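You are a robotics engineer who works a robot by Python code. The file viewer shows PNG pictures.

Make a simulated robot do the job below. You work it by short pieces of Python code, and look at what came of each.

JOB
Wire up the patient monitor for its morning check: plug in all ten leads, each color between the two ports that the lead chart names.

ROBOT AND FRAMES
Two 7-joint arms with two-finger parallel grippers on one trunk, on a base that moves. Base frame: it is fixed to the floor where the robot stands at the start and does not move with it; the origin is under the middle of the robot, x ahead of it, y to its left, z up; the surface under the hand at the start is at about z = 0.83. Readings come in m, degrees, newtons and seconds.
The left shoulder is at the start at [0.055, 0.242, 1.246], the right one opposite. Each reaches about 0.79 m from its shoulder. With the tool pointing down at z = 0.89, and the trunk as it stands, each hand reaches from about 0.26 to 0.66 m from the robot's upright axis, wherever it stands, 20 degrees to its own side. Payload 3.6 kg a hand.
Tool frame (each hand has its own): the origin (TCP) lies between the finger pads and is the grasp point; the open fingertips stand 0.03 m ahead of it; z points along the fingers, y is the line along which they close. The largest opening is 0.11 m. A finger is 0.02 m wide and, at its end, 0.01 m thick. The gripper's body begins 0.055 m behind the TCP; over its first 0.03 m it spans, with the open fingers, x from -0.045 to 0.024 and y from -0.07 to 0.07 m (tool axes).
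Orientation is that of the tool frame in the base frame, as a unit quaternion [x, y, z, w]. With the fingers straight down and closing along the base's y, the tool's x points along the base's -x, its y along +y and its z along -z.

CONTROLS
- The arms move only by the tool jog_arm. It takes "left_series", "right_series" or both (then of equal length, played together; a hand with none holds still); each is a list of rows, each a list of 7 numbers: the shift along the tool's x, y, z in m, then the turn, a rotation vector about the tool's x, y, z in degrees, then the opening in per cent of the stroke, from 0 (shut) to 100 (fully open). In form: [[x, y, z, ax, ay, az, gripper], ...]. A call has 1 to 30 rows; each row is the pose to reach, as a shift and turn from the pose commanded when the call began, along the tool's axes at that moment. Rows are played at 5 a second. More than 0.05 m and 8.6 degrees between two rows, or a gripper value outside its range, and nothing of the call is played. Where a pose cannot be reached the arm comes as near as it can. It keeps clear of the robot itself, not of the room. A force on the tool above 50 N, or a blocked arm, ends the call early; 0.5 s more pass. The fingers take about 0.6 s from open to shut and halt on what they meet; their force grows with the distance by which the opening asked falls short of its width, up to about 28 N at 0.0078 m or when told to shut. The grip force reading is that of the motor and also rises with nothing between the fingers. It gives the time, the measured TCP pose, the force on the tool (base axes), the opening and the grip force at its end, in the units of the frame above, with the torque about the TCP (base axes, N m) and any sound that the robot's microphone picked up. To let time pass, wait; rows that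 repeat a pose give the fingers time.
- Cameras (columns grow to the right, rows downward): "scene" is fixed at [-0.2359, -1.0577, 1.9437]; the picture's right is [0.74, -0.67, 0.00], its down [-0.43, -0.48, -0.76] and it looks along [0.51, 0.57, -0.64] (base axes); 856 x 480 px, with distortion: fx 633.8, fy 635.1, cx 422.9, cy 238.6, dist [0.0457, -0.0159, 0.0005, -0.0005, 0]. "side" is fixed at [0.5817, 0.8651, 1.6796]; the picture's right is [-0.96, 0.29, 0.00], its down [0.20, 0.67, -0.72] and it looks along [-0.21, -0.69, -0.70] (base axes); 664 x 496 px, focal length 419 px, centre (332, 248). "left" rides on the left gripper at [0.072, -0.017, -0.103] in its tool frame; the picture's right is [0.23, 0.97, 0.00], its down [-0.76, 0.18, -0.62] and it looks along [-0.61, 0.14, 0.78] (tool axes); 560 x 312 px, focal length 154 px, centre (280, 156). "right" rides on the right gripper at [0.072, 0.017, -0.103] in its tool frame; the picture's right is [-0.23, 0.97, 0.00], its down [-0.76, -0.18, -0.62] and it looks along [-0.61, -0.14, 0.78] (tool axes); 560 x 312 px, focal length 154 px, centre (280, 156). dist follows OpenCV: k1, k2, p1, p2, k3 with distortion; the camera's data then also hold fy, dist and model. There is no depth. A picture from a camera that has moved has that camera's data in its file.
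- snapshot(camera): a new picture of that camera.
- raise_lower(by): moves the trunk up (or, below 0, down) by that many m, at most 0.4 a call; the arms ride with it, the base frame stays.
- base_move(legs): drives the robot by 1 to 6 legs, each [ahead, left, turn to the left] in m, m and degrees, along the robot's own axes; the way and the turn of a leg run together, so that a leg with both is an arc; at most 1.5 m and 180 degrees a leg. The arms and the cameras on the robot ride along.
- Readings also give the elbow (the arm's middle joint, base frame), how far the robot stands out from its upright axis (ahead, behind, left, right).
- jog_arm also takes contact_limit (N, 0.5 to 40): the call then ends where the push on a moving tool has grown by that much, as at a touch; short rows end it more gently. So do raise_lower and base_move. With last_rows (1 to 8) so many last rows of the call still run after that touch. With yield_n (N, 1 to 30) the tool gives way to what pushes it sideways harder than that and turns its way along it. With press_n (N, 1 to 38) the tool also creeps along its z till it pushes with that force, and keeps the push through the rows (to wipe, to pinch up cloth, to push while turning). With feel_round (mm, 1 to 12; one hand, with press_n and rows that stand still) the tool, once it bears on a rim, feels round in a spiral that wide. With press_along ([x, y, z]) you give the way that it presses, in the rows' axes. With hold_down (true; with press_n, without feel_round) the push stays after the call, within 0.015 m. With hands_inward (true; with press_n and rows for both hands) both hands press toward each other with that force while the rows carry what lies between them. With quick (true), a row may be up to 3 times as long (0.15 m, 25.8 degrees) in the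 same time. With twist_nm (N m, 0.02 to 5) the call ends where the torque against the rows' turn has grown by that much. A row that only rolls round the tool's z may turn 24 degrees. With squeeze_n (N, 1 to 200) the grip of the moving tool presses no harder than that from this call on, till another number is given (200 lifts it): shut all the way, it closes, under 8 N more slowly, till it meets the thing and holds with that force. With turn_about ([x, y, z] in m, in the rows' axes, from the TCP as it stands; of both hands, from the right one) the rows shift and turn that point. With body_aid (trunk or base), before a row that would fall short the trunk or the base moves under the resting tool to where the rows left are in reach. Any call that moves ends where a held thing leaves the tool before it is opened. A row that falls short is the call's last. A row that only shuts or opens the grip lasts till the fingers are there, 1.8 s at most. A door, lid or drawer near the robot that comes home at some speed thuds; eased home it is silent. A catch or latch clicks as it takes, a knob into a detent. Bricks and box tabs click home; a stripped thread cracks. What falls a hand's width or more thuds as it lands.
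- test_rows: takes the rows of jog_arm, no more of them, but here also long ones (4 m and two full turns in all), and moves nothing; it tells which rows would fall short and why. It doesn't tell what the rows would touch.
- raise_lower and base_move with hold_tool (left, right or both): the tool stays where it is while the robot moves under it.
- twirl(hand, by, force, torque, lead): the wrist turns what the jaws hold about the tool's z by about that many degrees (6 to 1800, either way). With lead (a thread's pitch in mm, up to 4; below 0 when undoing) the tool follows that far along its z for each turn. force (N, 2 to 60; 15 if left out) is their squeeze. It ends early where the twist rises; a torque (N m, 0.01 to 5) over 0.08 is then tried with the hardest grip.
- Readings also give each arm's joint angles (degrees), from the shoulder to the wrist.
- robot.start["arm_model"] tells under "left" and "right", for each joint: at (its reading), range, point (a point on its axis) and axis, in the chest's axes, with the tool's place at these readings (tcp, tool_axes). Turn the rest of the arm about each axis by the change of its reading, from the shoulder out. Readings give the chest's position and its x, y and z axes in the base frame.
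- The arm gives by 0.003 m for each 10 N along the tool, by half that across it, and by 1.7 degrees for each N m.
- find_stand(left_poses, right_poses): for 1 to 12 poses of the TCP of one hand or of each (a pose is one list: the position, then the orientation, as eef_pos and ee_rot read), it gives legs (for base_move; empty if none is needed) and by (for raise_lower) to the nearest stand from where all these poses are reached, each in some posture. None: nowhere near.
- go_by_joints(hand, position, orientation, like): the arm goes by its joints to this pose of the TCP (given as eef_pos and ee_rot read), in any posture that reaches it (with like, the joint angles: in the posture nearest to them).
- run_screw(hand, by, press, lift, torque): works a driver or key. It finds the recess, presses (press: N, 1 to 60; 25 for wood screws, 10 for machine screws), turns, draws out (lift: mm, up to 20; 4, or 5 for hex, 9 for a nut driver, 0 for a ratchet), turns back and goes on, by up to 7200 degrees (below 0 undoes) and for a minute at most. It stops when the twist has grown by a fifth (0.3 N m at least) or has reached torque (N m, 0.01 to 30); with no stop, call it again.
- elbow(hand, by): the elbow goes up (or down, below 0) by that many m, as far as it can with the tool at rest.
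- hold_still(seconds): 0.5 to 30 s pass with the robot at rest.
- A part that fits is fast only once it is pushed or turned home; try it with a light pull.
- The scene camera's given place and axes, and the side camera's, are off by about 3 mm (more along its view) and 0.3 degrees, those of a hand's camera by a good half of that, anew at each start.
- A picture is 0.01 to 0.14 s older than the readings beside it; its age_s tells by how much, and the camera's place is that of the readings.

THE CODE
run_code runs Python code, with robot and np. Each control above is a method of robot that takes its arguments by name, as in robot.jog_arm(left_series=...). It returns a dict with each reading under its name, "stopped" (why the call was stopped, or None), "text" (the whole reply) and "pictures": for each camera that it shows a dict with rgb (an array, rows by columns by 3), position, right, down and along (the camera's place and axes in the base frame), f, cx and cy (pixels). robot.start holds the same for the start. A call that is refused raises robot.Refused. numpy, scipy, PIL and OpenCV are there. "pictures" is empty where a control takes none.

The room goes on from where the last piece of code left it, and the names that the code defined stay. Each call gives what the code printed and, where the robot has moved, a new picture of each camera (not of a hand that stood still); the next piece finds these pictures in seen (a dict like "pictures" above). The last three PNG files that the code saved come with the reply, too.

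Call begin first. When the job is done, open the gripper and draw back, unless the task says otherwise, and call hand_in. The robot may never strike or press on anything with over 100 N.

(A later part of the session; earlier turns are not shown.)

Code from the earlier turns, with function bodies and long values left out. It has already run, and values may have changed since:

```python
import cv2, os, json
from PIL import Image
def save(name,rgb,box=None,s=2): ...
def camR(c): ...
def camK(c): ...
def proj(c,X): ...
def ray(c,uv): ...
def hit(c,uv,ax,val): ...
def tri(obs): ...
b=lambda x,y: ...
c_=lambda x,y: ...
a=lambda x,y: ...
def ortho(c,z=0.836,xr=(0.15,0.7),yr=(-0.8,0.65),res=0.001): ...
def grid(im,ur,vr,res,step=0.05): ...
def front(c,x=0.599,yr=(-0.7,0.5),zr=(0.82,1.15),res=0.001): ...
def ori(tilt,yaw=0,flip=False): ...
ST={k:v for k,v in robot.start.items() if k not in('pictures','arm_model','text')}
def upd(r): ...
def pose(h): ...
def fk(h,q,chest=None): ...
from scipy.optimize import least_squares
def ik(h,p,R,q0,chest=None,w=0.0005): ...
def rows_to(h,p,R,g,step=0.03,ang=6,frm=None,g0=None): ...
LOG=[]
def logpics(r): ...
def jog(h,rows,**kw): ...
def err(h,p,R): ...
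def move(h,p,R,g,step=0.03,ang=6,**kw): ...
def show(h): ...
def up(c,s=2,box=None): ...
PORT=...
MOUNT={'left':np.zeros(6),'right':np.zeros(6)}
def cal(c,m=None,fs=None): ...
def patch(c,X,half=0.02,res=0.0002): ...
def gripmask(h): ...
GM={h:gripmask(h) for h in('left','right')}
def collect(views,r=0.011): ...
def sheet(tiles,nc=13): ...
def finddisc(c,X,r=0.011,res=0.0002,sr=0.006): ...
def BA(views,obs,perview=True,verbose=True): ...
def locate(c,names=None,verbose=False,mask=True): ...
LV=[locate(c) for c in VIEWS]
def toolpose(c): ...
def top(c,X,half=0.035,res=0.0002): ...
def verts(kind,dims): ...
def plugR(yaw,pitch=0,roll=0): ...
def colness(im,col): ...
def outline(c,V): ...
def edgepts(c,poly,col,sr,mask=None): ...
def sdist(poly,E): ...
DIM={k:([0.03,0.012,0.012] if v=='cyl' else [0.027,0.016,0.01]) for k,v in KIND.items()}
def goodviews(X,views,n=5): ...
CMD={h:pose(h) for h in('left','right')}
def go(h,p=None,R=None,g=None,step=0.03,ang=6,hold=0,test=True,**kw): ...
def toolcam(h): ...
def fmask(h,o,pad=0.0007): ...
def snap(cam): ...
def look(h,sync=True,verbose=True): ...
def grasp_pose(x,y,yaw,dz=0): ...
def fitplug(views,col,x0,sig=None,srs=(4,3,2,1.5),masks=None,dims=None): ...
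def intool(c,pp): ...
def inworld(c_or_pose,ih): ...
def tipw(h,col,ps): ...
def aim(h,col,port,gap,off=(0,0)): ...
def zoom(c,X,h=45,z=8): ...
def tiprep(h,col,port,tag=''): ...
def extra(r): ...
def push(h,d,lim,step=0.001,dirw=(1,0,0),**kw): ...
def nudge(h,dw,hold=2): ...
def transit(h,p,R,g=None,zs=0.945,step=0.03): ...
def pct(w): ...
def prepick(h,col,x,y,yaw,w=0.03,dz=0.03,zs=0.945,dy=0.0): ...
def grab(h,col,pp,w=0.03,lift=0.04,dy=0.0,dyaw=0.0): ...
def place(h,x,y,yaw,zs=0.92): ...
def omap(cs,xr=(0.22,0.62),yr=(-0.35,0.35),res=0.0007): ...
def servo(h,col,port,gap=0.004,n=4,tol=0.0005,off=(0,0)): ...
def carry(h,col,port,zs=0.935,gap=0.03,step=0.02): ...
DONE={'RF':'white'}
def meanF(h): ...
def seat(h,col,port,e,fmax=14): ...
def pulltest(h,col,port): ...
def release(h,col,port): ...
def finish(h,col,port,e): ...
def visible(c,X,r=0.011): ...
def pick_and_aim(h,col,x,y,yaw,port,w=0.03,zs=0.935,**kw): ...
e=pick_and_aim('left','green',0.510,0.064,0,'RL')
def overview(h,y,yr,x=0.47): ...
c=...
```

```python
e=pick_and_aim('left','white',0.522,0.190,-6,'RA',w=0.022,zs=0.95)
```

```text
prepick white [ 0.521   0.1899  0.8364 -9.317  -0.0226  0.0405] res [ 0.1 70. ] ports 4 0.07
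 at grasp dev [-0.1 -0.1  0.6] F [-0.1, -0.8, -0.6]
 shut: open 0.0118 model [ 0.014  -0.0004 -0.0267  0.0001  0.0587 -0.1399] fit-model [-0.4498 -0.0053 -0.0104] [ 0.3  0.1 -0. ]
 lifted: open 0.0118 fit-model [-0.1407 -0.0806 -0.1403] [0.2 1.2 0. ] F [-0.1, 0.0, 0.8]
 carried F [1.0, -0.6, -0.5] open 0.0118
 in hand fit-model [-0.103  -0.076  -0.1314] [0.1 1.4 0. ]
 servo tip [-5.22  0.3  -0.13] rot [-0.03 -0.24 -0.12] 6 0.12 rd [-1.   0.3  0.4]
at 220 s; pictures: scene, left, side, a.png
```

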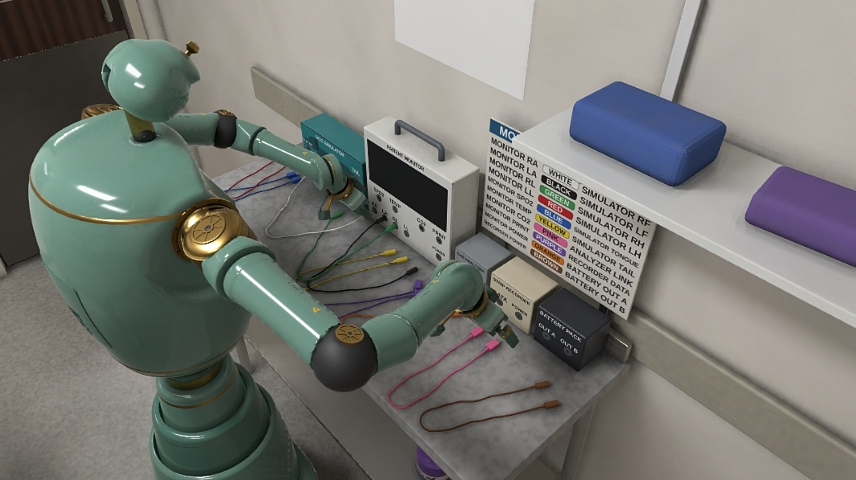

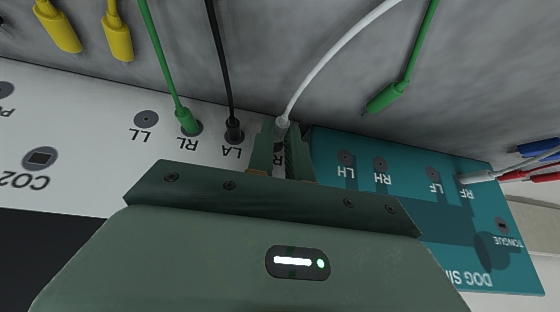

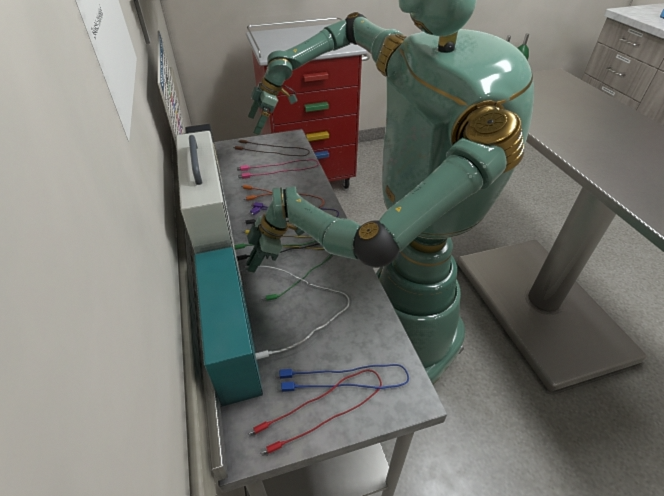

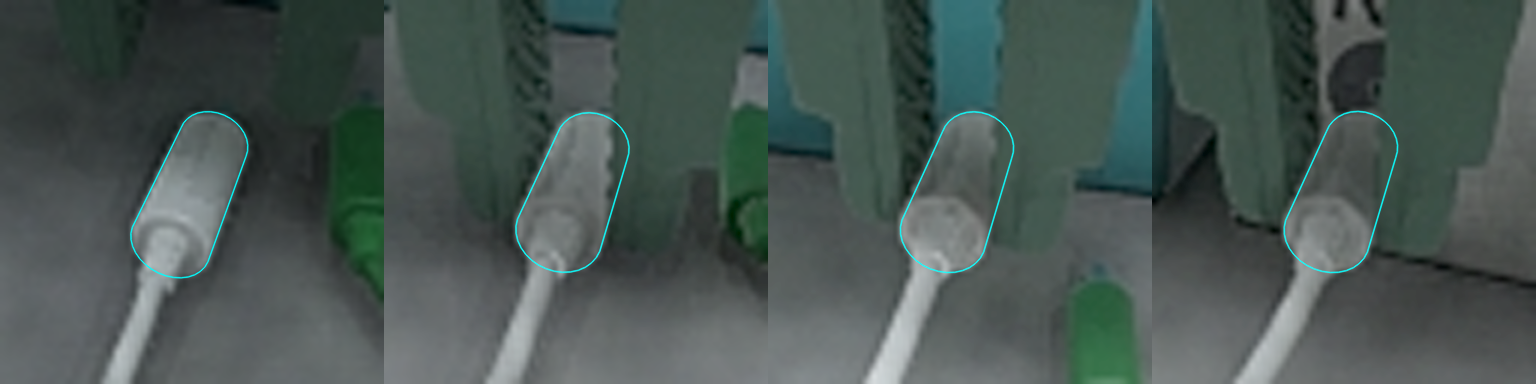

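```python
ZG=0.8625
c=finish('left','white','RA',e)
assert c is not None
e=pick_and_aim('left','green',0.533,0.159,-2,'RH',zs=0.90)
```

```text
push [] F [-3.3, 0.3, 0.7]
 in tip [ 4.27 -0.06  0.03] rot [-0.03 -0.09 -0.14] F [-3.3, 0.3, 0.7] open 0.0118 6
 F [-3.2 -0.4  0.8]
push ['heard: snap'] F [-12.7, 0.7, 0.0]
 seat tip [12.23 -0.13 -0.12] rot [-0.06  0.6  -0.14] F [-11.8, 1.2, 0.3] open 0.0118 5
 meanF [-11.8   1.2   0.3]
heard snap: True depth short by -0.23
 before pull tip [12.23 -0.15 -0.19] rot [-0.07  0.61 -0.14] F [-12.4, 0.3, 1.3] open 0.0118 5
 pulled tip [12.22 -0.12  0.01] rot [-0.11  0.27 -0.12] F [2.0, -1.1, -2.0] open 0.0118 5
 pull F [ 2.  -1.1 -2. ] moved -0.0
 relaxed [-1.3, -2.1, 0.7]
prepick green [ 0.532   0.1591  0.8364 -3.1952 -0.0425 -0.0002] res [ 0.11 66.  ] ports 5 0.11
 at grasp dev [-0.3  0.8  1.9] F [-0.7, 0.1, 0.1]
 shut: open 0.0124 model [ 0.0152 -0.0004 -0.0263  0.0001 -0.0168  0.3843] fit-model [0.0729 0.1958 0.0085] [-0.3 -0.   0. ]
 lifted: open 0.0124 fit-model [0.0466 0.1143 0.1581] [-0.1  0.4  0. ] F [-0.2, -0.6, -0.2]
 carried F [-0.1, -0.1, -0.5] open 0.0124
 in hand fit-model [-0.0908  0.0928  0.0113] [0.  1.3 0. ]
 servo tip [-3.74  0.55  0.06] rot [0.03 0.05 0.01] 3 0.06 rd [ 0.2  0.5 -0.1]
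 servo tip [-3.97  0.45  0.27] rot [-0.02  0.04 -0.01] 3 0.08 rd [ 0.3  0.5 -0.5]
 servo tip [-4.28 -0.25 -0.24] rot [-0.02  0.08 -0.05] 3 0.06 rd [0.4 0.5 0.4]
at 246 s; pictures: scene, left, side, a.png
```

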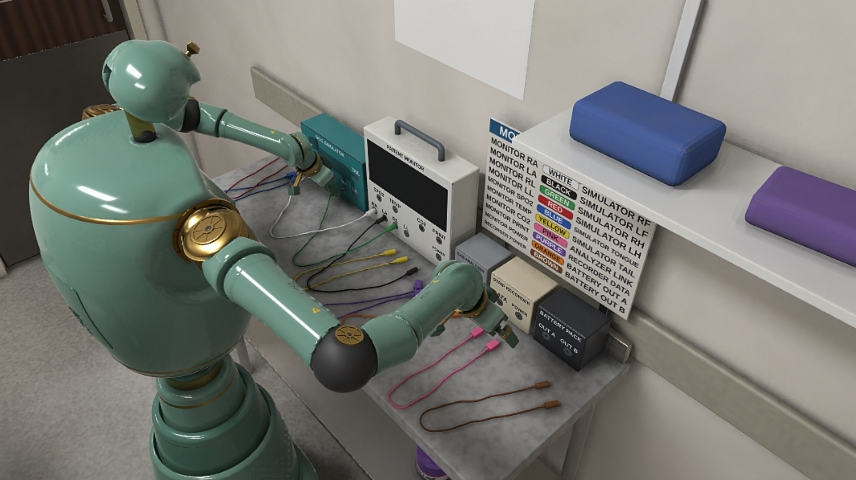

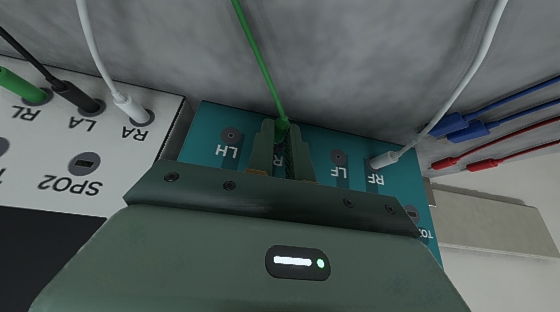

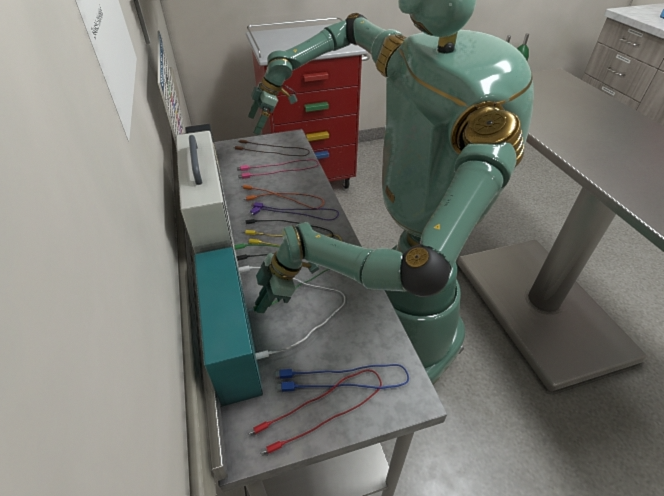

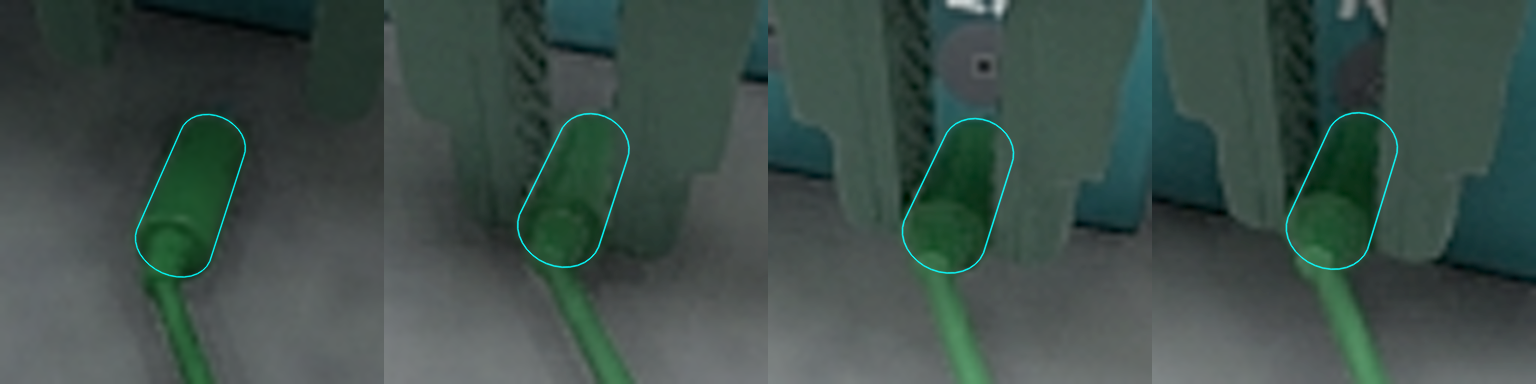

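```python
c=finish('left','green','RH',e)
assert c is not None
c=overview('left',-0.08,(-0.4,0.4))
# label landmarks
def rect(c,X,hy,hz,res=0.0004):
    ty=np.arange(-int(round(hy/res)),int(round(hy/res))+1)*res; tz=np.arange(-int(round(hz/res)),int(round(hz/res))+1)*res
    Z,Y=np.meshgrid(X[2]-tz,X[1]-ty,indexing='ij')
    uv=(proj(c,np.stack([np.full(Z.shape,X[0]),Y,Z],-1))-0.5).astype(np.float32)
    g=cv2.cvtColor(np.asarray(c['rgb']).astype(np.uint8),cv2.COLOR_RGB2GRAY).astype(np.float32)
    im=cv2.remap(g,uv[...,0],uv[...,1],cv2.INTER_CUBIC)
    m=cv2.remap(c.get('mask',GM[c['h']]),uv[...,0],uv[...,1],cv2.INTER_NEAREST,borderValue=1)
    sc=min(np.linalg.norm(uv[0,-1]-uv[0,0])/(2*hy),np.linalg.norm(uv[-1,0]-uv[0,0])/(2*hz))/1000
    return im,m.mean(),sc
def norm(im): 
    l=np.log(np.maximum(im,1)+4); return (l-cv2.GaussianBlur(l,(0,0),12)).astype(np.float32)
LM={}
cand={k:(PORT[k]+[0,0,0.0215],0.014 if len(k)<3 and k not in 'AB' else 0.02,0.008) for k in PORT}
cand['dog']=(np.array([0.5988,0.30,0.988]),0.03,0.008);cand['sim']=(np.array([0.5988,0.23,0.988]),0.03,0.008)
cand['gas']=(np.array([0.5988,-0.298,0.922]),0.03,0.007);cand['strip']=(np.array([0.5988,-0.405,0.922]),0.022,0.007);cand['rec']=(np.array([0.5988,-0.455,0.922]),0.022,0.007)
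cand['bat']=(np.array([0.5988,-0.545,0.922]),0.022,0.008);cand['pack']=(np.array([0.5988,-0.595,0.922]),0.022,0.008)
def build(views):
    T=[]
    for k,(X,hy,hz) in cand.items():
        L=[]
        for v in views:
            if len(v['used'])<4: continue
            im,m,sc=rect(v,X,hy,hz)
            if m==0: L.append((sc*(1 if v['h']=='left' else 0.6),im))
        if not L: continue
        L.sort(key=lambda a:-a[0]); L=[l for l in L[:4] if l[0]>0.6*L[0][0]]
        t=np.mean([norm(l[1]) for l in L],0); LM[k]=(X,hy,hz,t)
        tile=np.zeros((50,160),np.uint8); tile[:t.shape[0],:t.shape[1]]=np.clip(128+t*150,0,255); T.append(tile)
    return sheet(T,7)
Image.fromarray(build(LV)).save('a.png')
def findlm(c,k,sr=0.003,res=0.0004):
    X,hy,hz,t=LM[k]; _,m,sc=rect(c,X,hy,hz)
    if m>0.01 or sc<0.4: return None
    n=int(round(sr/res)); im,_,_=rect(c,X,(t.shape[1]//2+n)*res,(t.shape[0]//2+n)*res)
    S_=cv2.matchTemplate(norm(im),t,cv2.TM_CCOEFF_NORMED); iy,ix=np.unravel_index(S_.argmax(),S_.shape)
    if S_.max()<0.75 or iy in(0,S_.shape[0]-1) or ix in(0,S_.shape[1]-1): return None
    sp=lambda a,b,c_:0.5*(a-c_)/(a-2*b+c_)
    fy=iy+sp(*S_[iy-1:iy+2,ix]); fx=ix+sp(*S_[iy,ix-1:ix+2])
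    return proj(c,X+[0,-(fx-n)*res,-(fy-n)*res])
def locate(c,names=None,verbose=False,ports=True,labels=True):
    h=c['h']; m=MOUNT[h].copy()
    for it in range(2):
        cc=cal(c,m); ob=[]
        for k,X in PORT.items():
            if not ports or not visible(cc,X): continue
            Y,R_,q,_,_=finddisc(cc,X,sr=0.004 if it==0 else 0.002)
            if q>0.7 and abs(R_-0.0108)<0.0006: ob.append((k,proj(cc,Y),X))
        for k in LM:
            u=findlm(cc,k,0.004 if it==0 else 0.002) if labels else None
            if u is not None: ob.append((k.lower()+'_',u,LM[k][0]))
        if not ob: d=cal(c); d['used']=[]; d['res']=np.zeros(1); return d
        Xs=np.array([o[2] for o in ob]);U=np.array([o[1] for o in ob])
        def f(v):
            r=((proj(cal(c,MOUNT[h]+v),Xs)-U)/0.12).ravel()
            return np.r_[np.sign(r)*1.5*np.sqrt(np.log1p((r/1.5)**2)),v/np.array([.0007]*3+[.0012]*3)]
        s=least_squares(f,np.zeros(6),x_scale=0.001); m=MOUNT[h]+s.x
    d=cal(c,m); d['used']=[o[0] for o in ob]; d['res']=(proj(d,Xs)-U).ravel(); d['dm']=s.x
    if verbose: print('loc',d['used'],np.abs(d['res']).max().round(2),(s.x[:3]*1000).round(2),np.degrees(s.x[3:]).round(2))
    return d
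for v in LOG[-40::6]:
    a1=locate(v,ports=False);a2=locate(v,labels=False)
    print(len(a1['used']),len(a2['used']),((toolpose(a1)[0]-toolpose(a2)[0])*1000).round(2),np.abs(a1['res']).max().round(2))
```

```text
push [] F [-2.0, 2.8, 0.0]
 in tip [ 4.25  0.04 -0.29] rot [0.11 0.01 0.25] F [-2.0, 2.8, 0.0] open 0.0124 3
 F [-2.4  3.4  0.5]
push ['heard: snap'] F [-10.9, 2.8, 1.6]
 seat tip [12.47  0.19 -0.25] rot [0.05 0.21 0.05] F [-11.2, 0.7, 2.5] open 0.0124 4
 meanF [-11.2   0.7   2.5]
heard snap: True depth short by -0.47
 before pull tip [12.5   0.19 -0.26] rot [0.04 0.21 0.05] F [-10.7, 1.7, 2.2] open 0.0124 4
 pulled tip [12.55  0.14 -0.17] rot [ 0.05 -0.31 -0.02] F [1.7, 0.1, -1.5] open 0.0124 4
 pull F [ 1.7  0.1 -1.5] moved 0.05
 relaxed [0.5, -0.6, 0.7]
7 6 [-0.08  0.05 -0.05] 0.11
8 5 [-0.02  0.13 -0.02] 0.1
1 2 [-0.07  0.18 -0.07] 0.02
9 4 [-0.05  0.06 -0.09] 0.19
2 5 [ 0.39 -0.24  0.03] 0.06
5 3 [ 0.05 -0.06  0.04] 0.09
6 4 [-0.02 -0.1  -0.08] 0.14
at 263 s; pictures: scene, left, side, b.png, a.png
```

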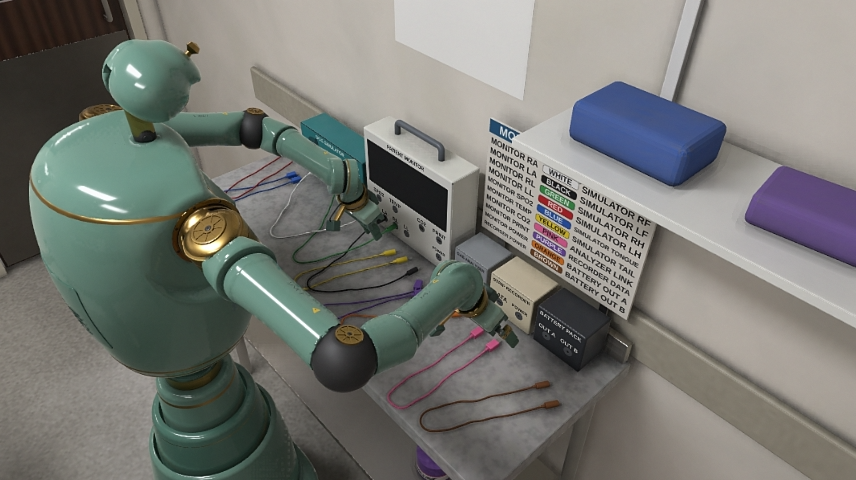

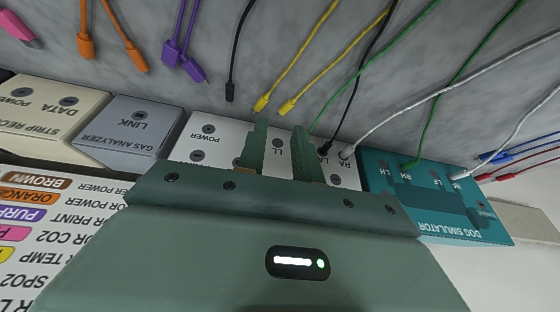

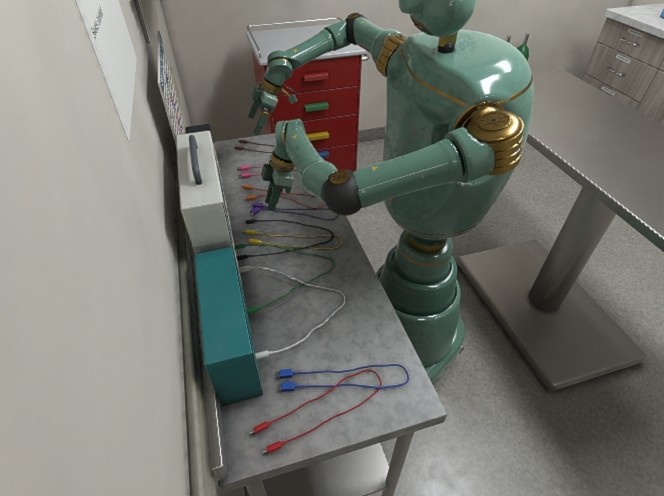

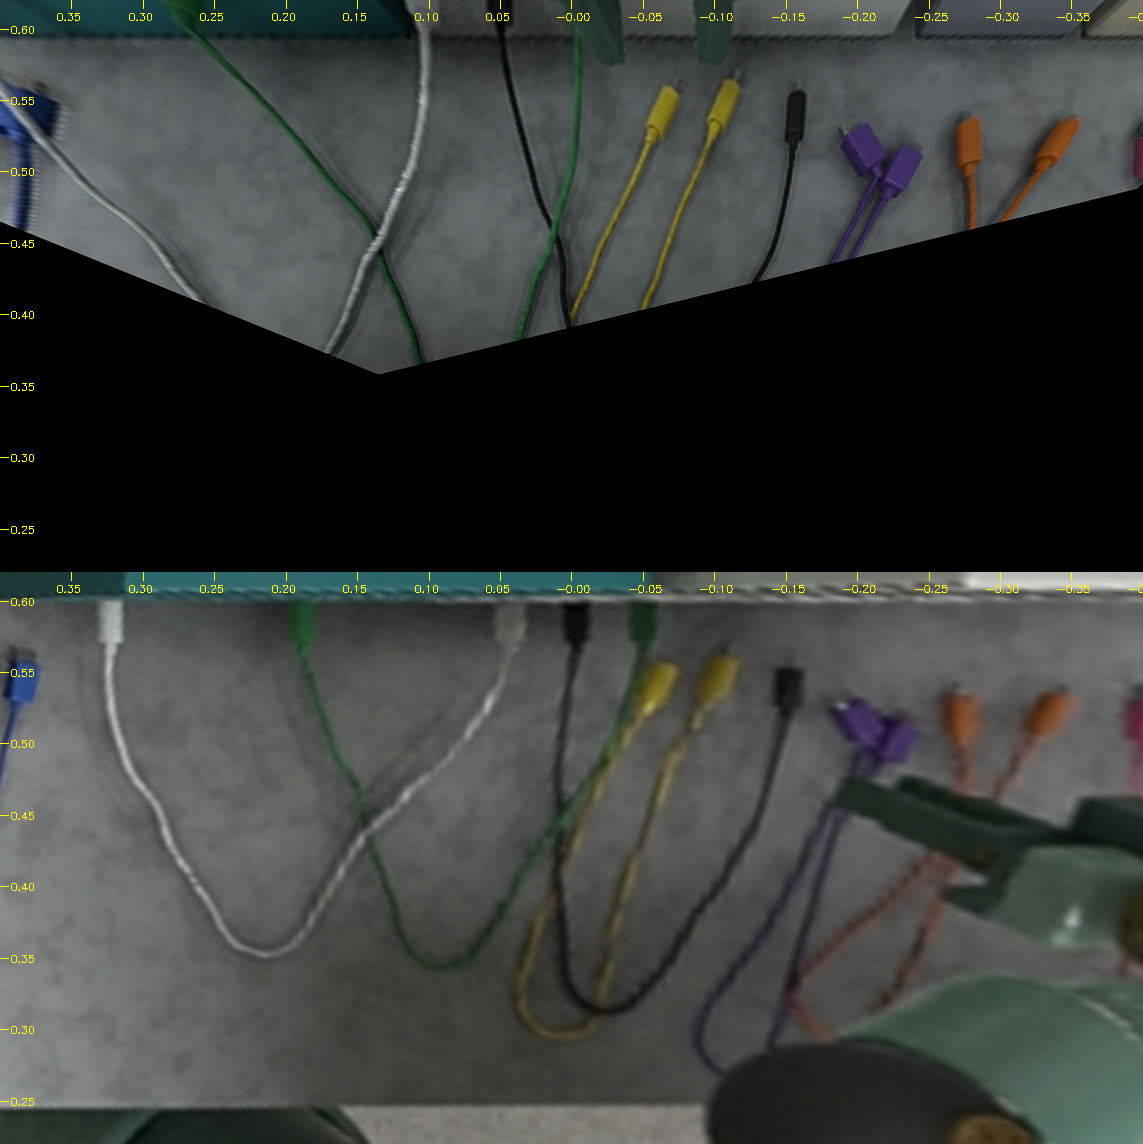

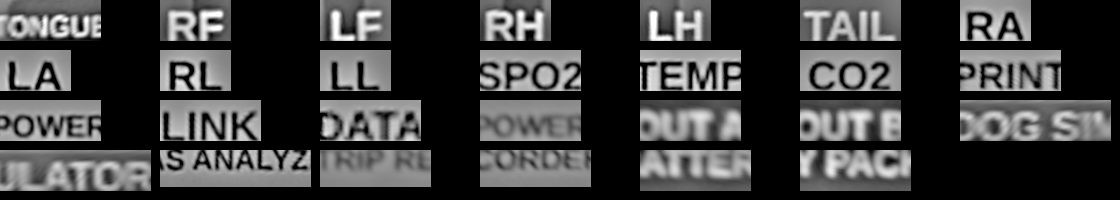

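```python
pp,e,tl,c=prepick('left','black',0.538,-0.157,-2)
assert e[0]<0.3 and np.hypot(pp[0]-.538,pp[1]+.157)<0.008
t1=grab('left','black',pp)
go('left',[0.49,-0.13,0.97],step=0.02); r=go('left',[0.46,0.05,1.0],ori(30),step=0.02); print(r['left_force'])
s1=snap('side')
r=go('left',[0.47,0.2,0.99],ori(30),step=0.02); print(r['left_force'])
s2=snap('side');s3=snap('scene')
Image.fromarray(np.hstack(tl+t1)).save('a.png')
Image.fromarray(np.hstack([zoom(s2,np.array([0.43,0.05,0.86]),90,4),zoom(s3,np.array([0.43,0.05,0.86]),90,4)])).save('b.png')
```

```text
prepick black [ 0.5376 -0.1567  0.8364 -4.7956 -0.028   0.0148] res [ 0.08 66.  ] ports 12 0.25
 at grasp dev [ 0.6  2.6 -0.2] F [-0.1, -0.3, 0.2]
 shut: open 0.0118 model [ 0.0136 -0.0004 -0.0258  0.0001 -0.167   0.0207] fit-model [-0.0608 -0.1153 -0.0028] [-0.3  0.  -0. ]
 lifted: open 0.0118 fit-model [ 0.0197 -0.0133  0.0649] [-0.1  1.2  0. ] F [0.7, -0.2, 0.0]
[0.6, -0.8, -1.2]
[0.0, 0.7, 0.1]
at 276 s; pictures: scene, left, side, a.png, b.png
```

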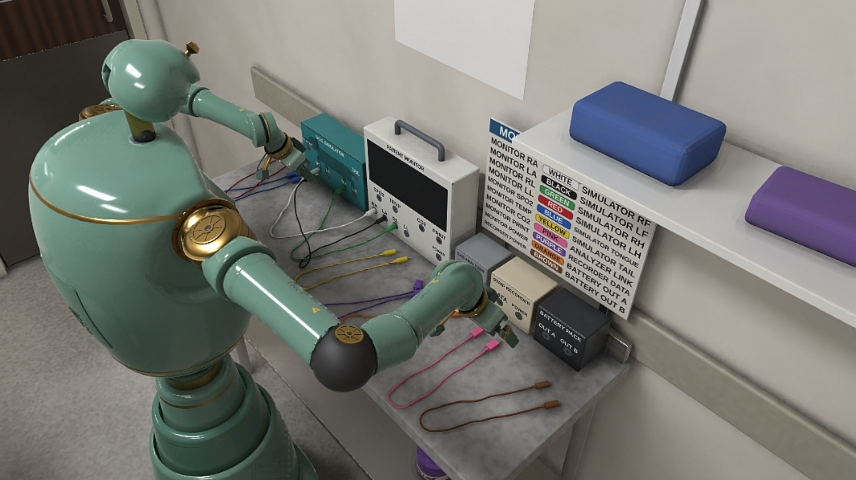

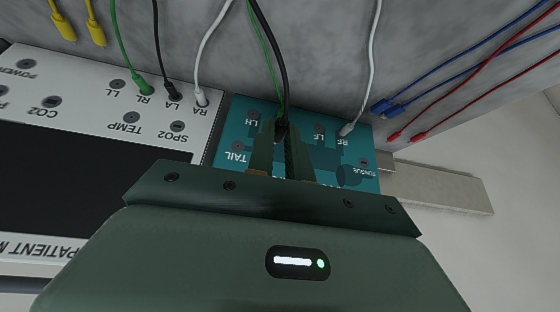

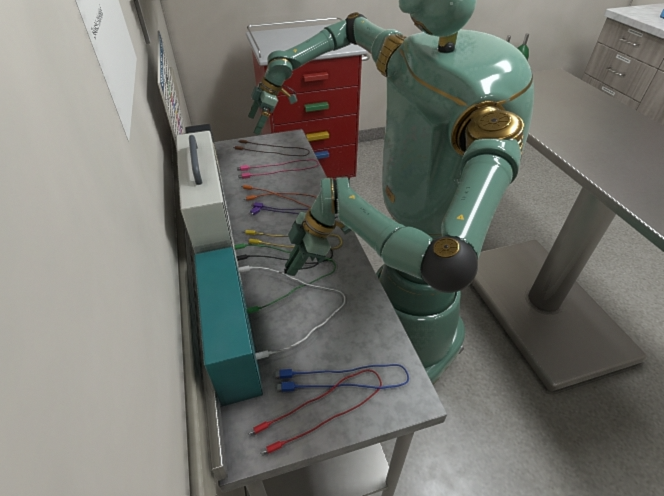

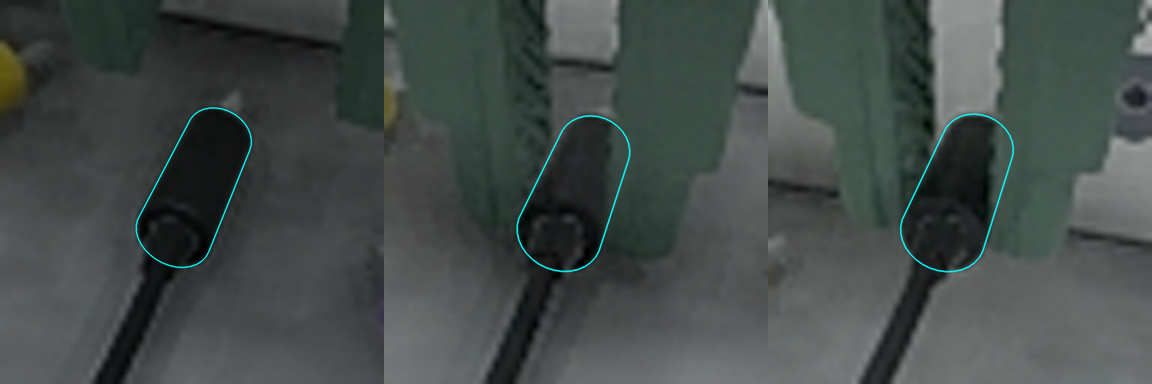

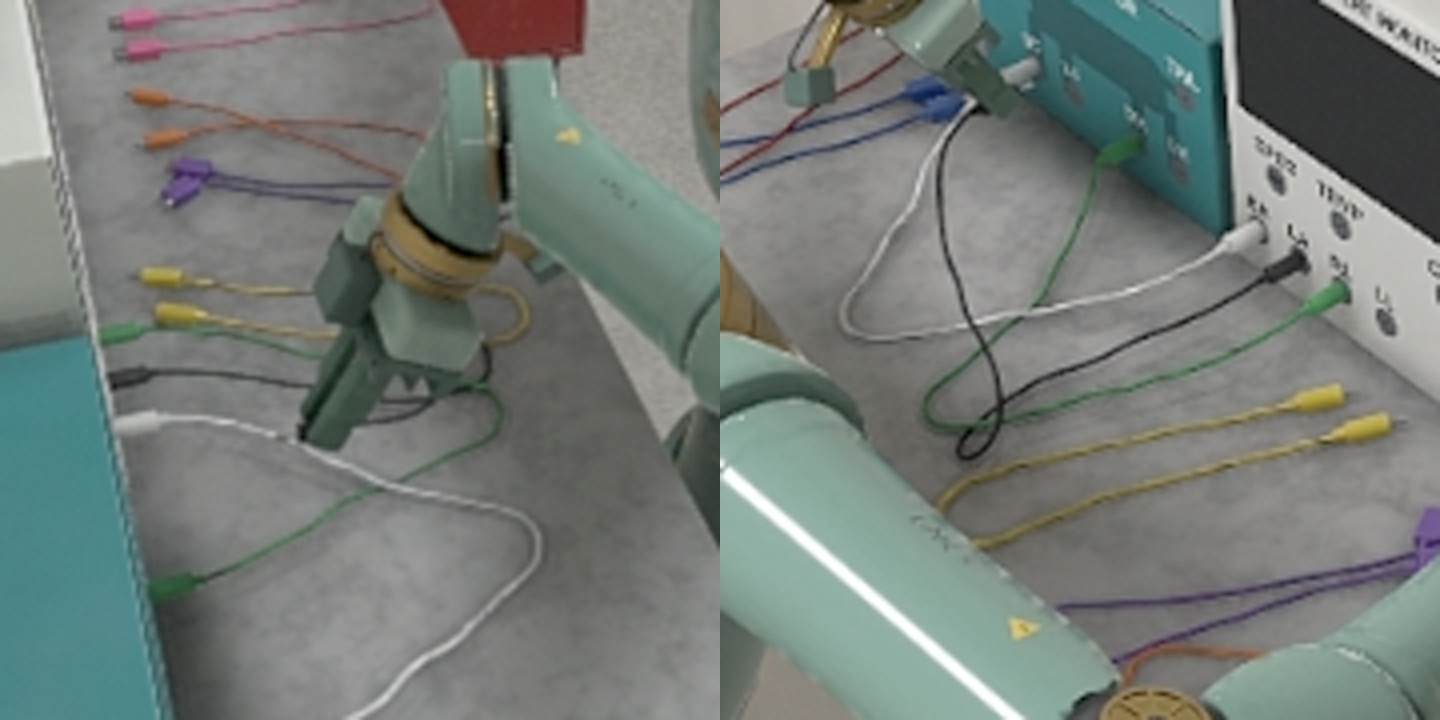

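```python
r=go('left',[0.45,0.27,0.94],ori(30),step=0.015,contact_limit=3); print(meanF('left'))
s2=snap('scene')
t2=carry('left','black','LF',zs=0.93,step=0.012); print(meanF('left')); c,e=servo('left','black','LF')
s3=snap('scene')
Image.fromarray(np.hstack(t2)).save('a.png')
Image.fromarray(np.hstack([zoom(s2,np.array([0.43,0.12,0.86]),90,4),zoom(s3,np.array([0.43,0.12,0.86]),90,4)])).save('b.png')
```

```text
[ 0.2  0.2 -0.5]
 carried F [0.5, 0.1, 0.6] open 0.0118
 in hand fit-model [ 0.1615 -0.2516  0.0185] [-0.2  0.2 -0. ]
[0.6 0.  0.3]
 servo tip [-3.11  0.04  0.4 ] rot [-0.01 -0.34 -0.12] 4 0.2 rd [ 0.  -0.2  0.5]
at 286 s; pictures: scene, left, side, a.png, b.png
```

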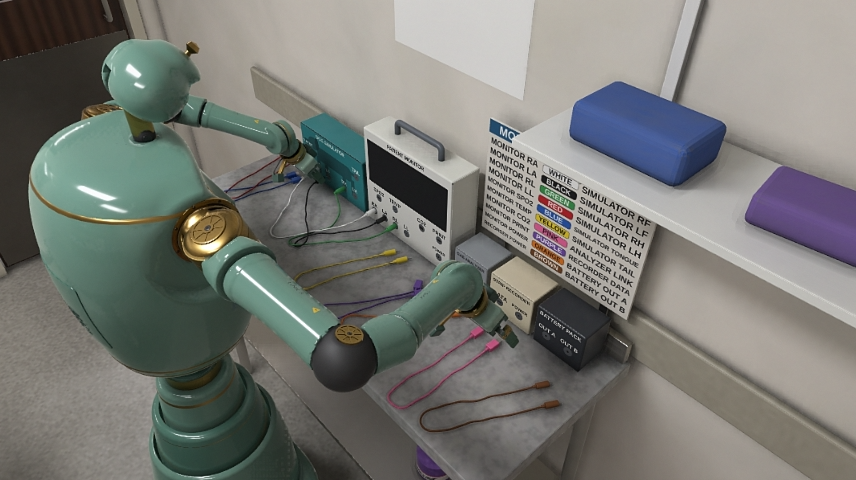

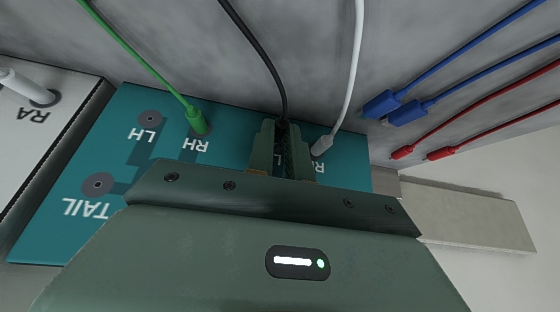

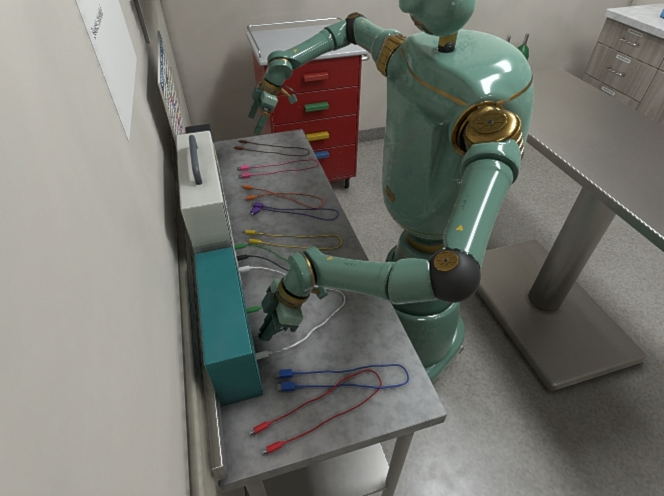

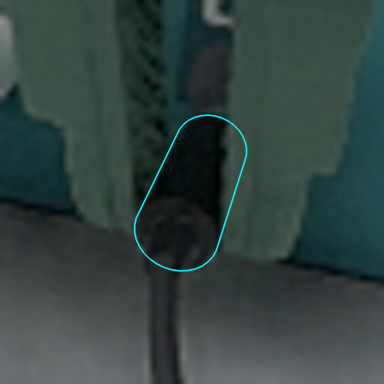

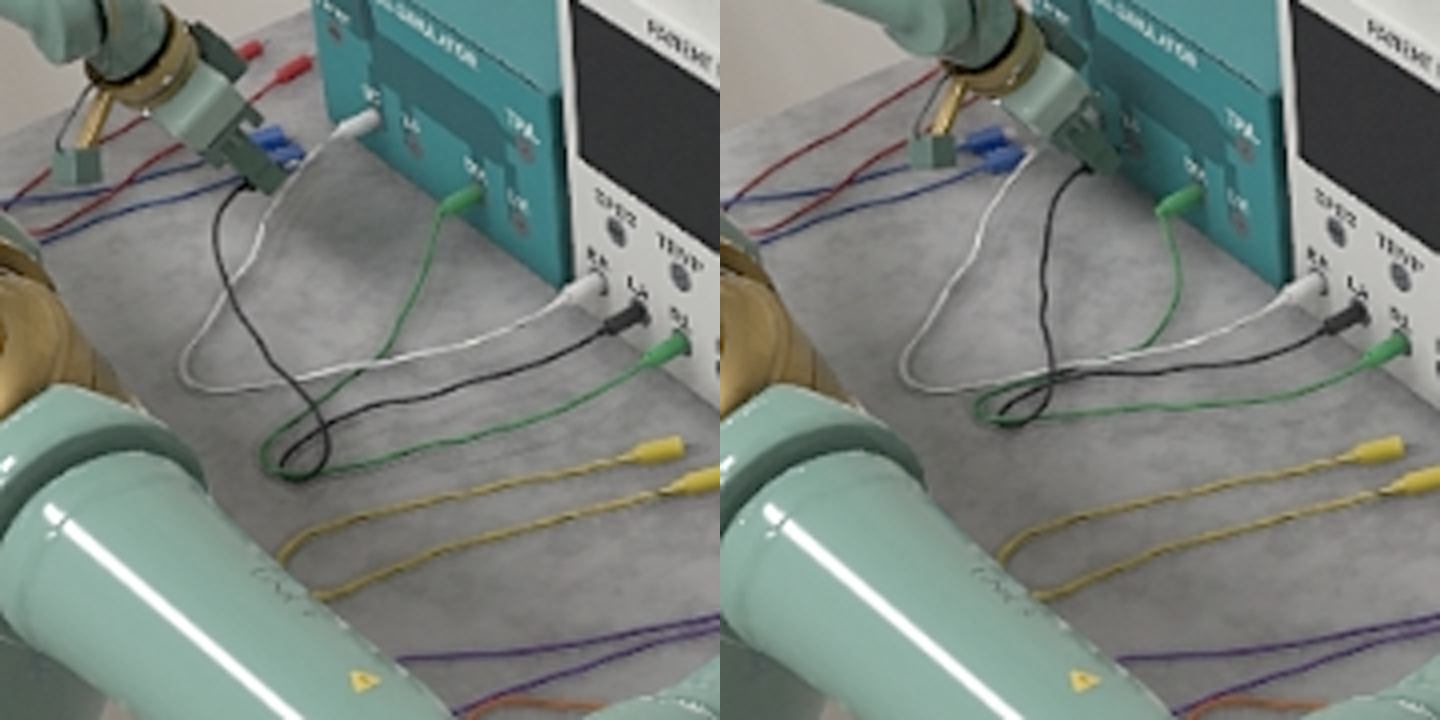

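```python
c=finish('left','black','LF',e)
assert c is not None
c=overview('left',0.25,(-0.15,0.6))
go('left',[0.40,0.42,0.97],ori(10),g=100); go('left',[0.40,0.44,0.95],ori(-5),hold=1); c2=look('left'); show('left')
Image.fromarray(omap([c2],xr=(0.24,0.56),yr=(0.3,0.58),res=0.0003)).save('a.png')
```

```text
push [] F [-2.5, -0.7, -2.9]
 in tip [ 3.56 -0.09 -0.56] rot [0.07 0.13 0.1 ] F [-2.5, -0.7, -2.9] open 0.0118 4
 F [-3.  -0.9 -4. ]
push ['heard: snap'] F [-14.6, 0.4, 2.3]
 seat tip [11.84 -0.15 -0.64] rot [ 0.03  0.55 -0.04] F [-15.8, 0.2, 2.1] open 0.0118 4
 meanF [-15.8   0.2   2.1]
heard snap: True depth short by 0.16
 before pull tip [11.88 -0.16 -0.64] rot [ 0.03  0.55 -0.04] F [-15.5, -0.4, 2.2] open 0.0118 4
 pulled tip [11.84 -0.2  -0.54] rot [ 0.02 -0.3   0.06] F [2.1, 1.0, 1.6] open 0.0118 4
 pull F [2.1 1.  1.6] moved -0.04
 relaxed [-0.5, 0.5, -0.1]
loc ['LH', 'TAIL', 'lh_'] 0.17 [0.05 0.61 0.14] [-0.01  0.    0.05]
 true-cmd [-0.8  1.   1.1] [-0.03 -0.08 -0.08]
left p [0.3981 0.441  0.9508] rot err [-0.11 35.04 -0.03] F [1.1, 0.0, 0.8] open 0.1095 gf 0.1 q [79.7, 75.8, -91.5, 101.0, 113.5, -94.2, 53.9] elb [0.1551, 0.537, 1.2238]
at 305 s; pictures: scene, left, side, b.png, a.png
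```

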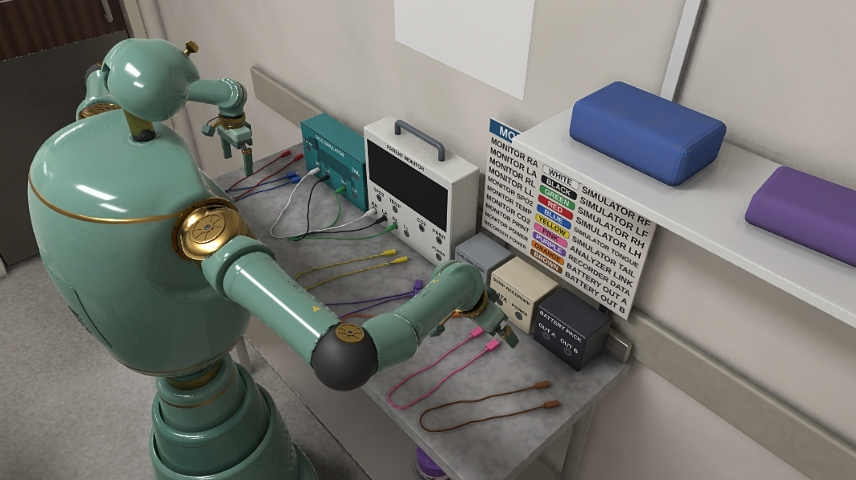

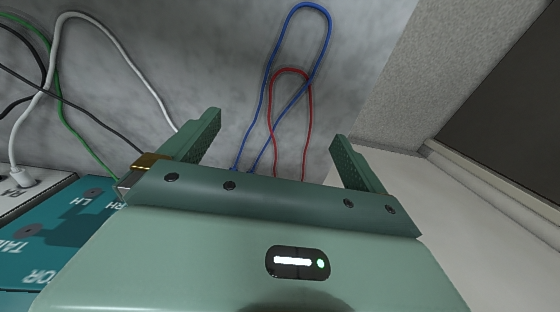

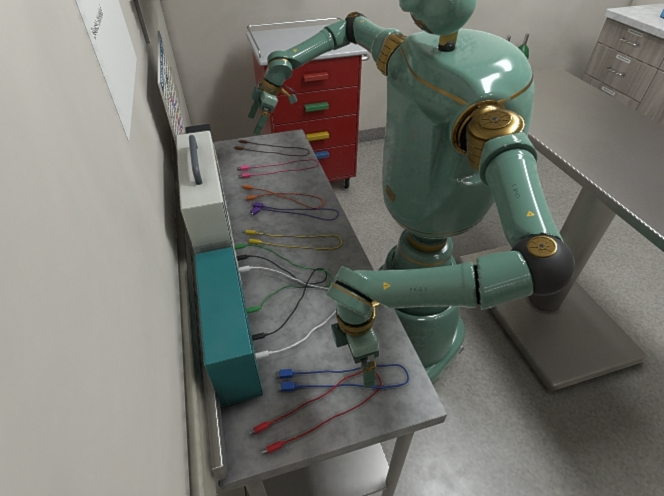

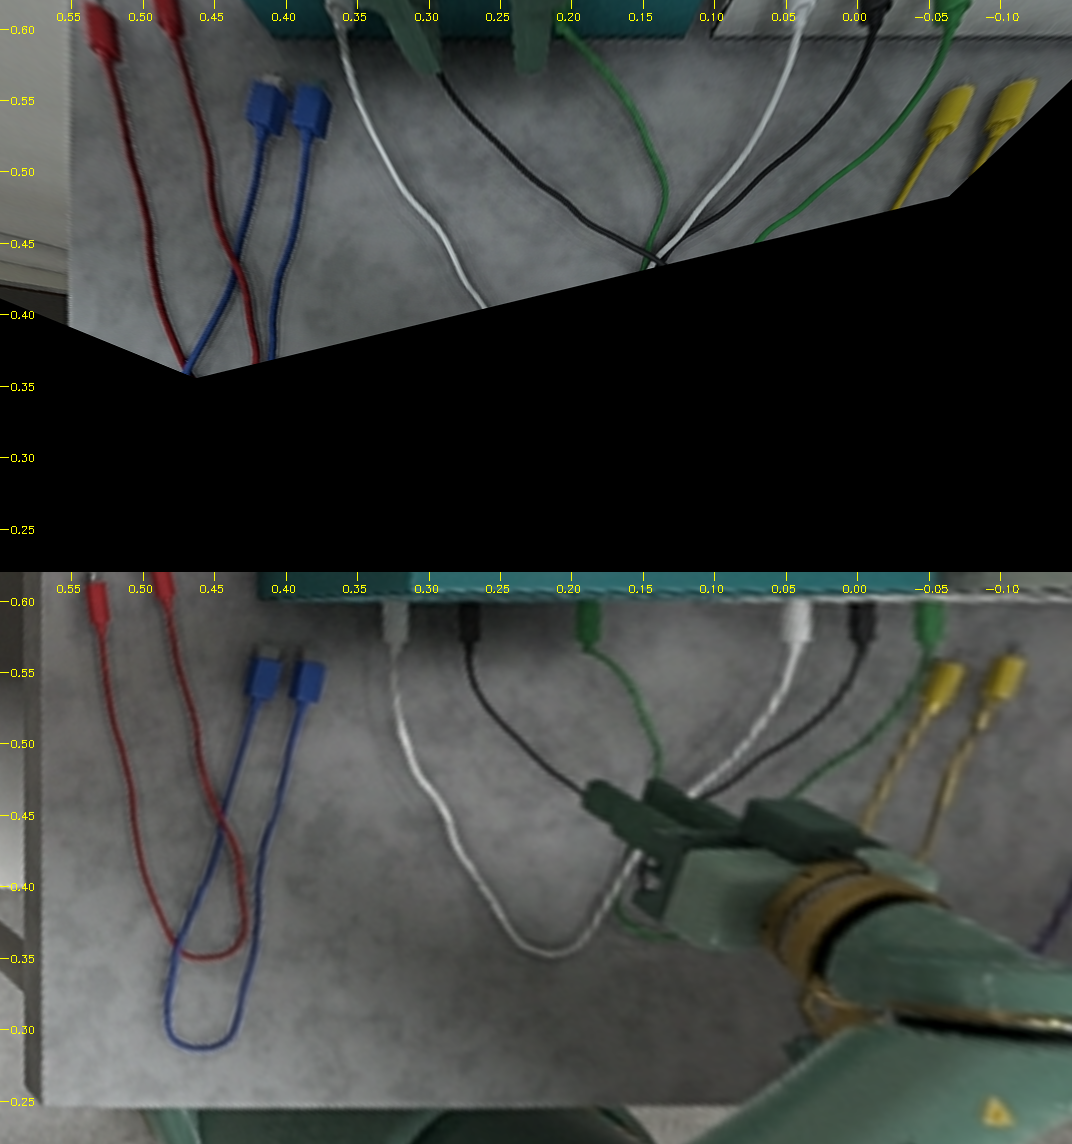

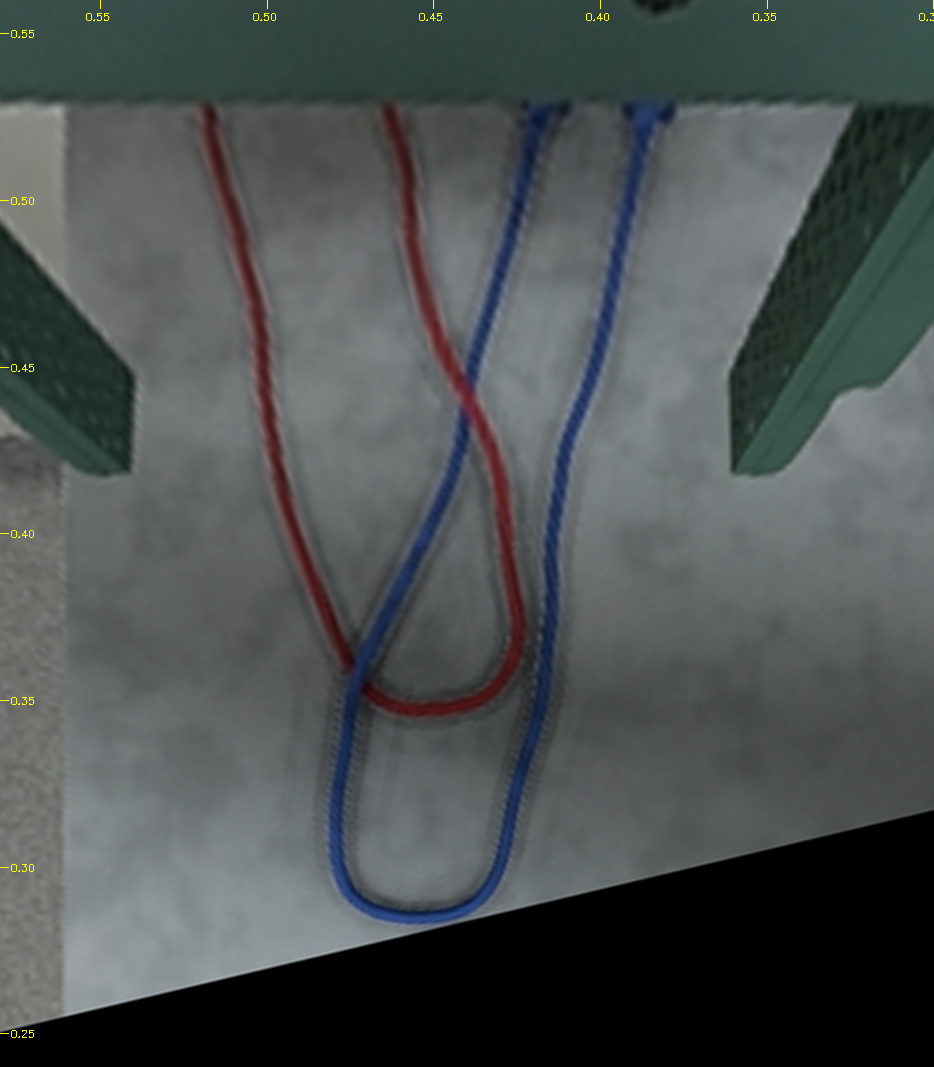

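```python
tc=toolcam('left')
for uv in((124,203),(157,160),(421,236),(402,196),(130,208),(418,238),(36,305),(467,305)):
    print(uv,hit(tc,uv,0,0.024),hit(tc,uv,2,-0.055))
v=LV[0]; print(hit(v,(560-616/2.5,200-226/2.5),0,0.5988),hit(v,(560-621/2.5,200-45/2.5),0,0.5988))
for yw in (12,5,0):
    p,R=grasp_pose(0.615,0.484,yw)
    print(yw,robot.test_rows(left_series=rows_to('left',p,R,27,frm=CMD['left']))['text'])
```

```text
(124, 203) [ 0.024  -0.0533 -0.0762] [-0.014  -0.0812 -0.055 ]
(157, 160) [ 0.024  -0.0553 -0.0569] [ 0.022  -0.0569 -0.055 ]
(421, 236) [ 0.024   0.0522 -0.075 ] [-0.0104  0.1013 -0.055 ]
(402, 196) [ 0.024   0.0581 -0.0546] [ 0.0244  0.0575 -0.055 ]
(130, 208) [ 0.024  -0.0508 -0.0775] [-0.0183 -0.0798 -0.055 ]
(418, 238) [ 0.024   0.0499 -0.076 ] [-0.0135  0.1016 -0.055 ]
(36, 305) [ 0.024  -0.0524 -0.0981] [-0.3692 -0.3348 -0.055 ]
(467, 305) [ 0.024   0.0513 -0.0951] [-0.2114  0.3828 -0.055 ]
[0.5988 0.4127 0.8331] [0.5988 0.4142 0.9452]
12 every row is in reach
5 every row is in reach
0 every row is in reach
at 305 s; pictures: scene, side
```

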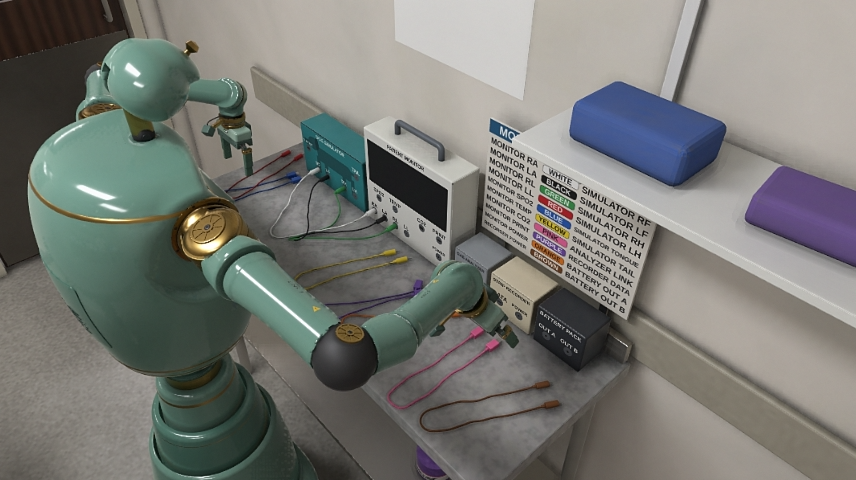

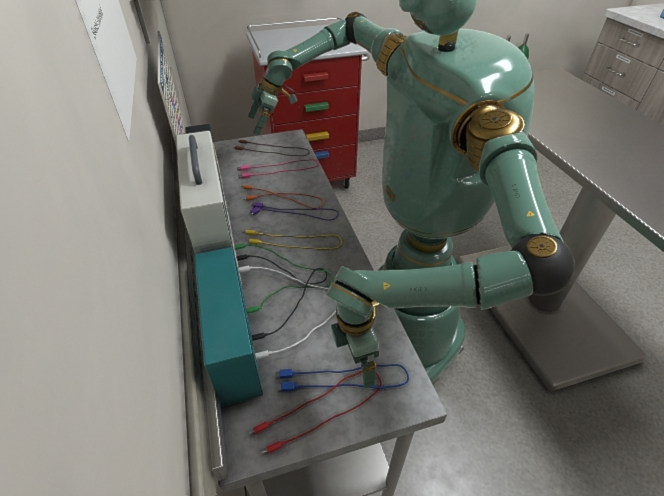

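```python
go('left',[0.53,0.485,0.945],ori(30,5),g=pct(0.028))
pp,e,tl,c=prepick('left','red',0.615,0.484,6,w=0.028)
assert e[0]<0.3 and np.hypot(pp[0]-.615,pp[1]-.484)<0.006
t1=grab('left','red',pp,w=0.028,dyaw=-4,lift=0.03)
go('left',[0.545,0.465,0.93],ori(30,0),step=0.015)
r=go('left',[0.52,0.33,0.95],ori(30,-15),step=0.015,hold=1)
s2=snap('side');s3=snap('scene')
Image.fromarray(np.hstack(tl+t1)).save('a.png')
Image.fromarray(omap([s2],yr=(0,0.6),res=0.0006)).save('b.png')
```

```text
prepick red [ 0.6156  0.4845  0.8364 11.6107 -0.0265  0.0157] res [ 0.05 66.  ] ports 2 0.13
 at grasp dev [-0.7 -0.4 -0.4] F [-0.5, 0.8, 0.1]
 shut: open 0.0124 model [ 0.0158 -0.0004 -0.0253 -0.0003 -0.078  -0.2382] fit-model [0.1243 0.0474 0.0051] [-0. -0.  0.]
 lifted: open 0.0124 fit-model [ 0.0485 -0.0026  0.0279] [ 0.1 -1.   0. ] F [0.2, -0.1, -0.2]
at 317 s; pictures: scene, left, side, a.png, b.png
```

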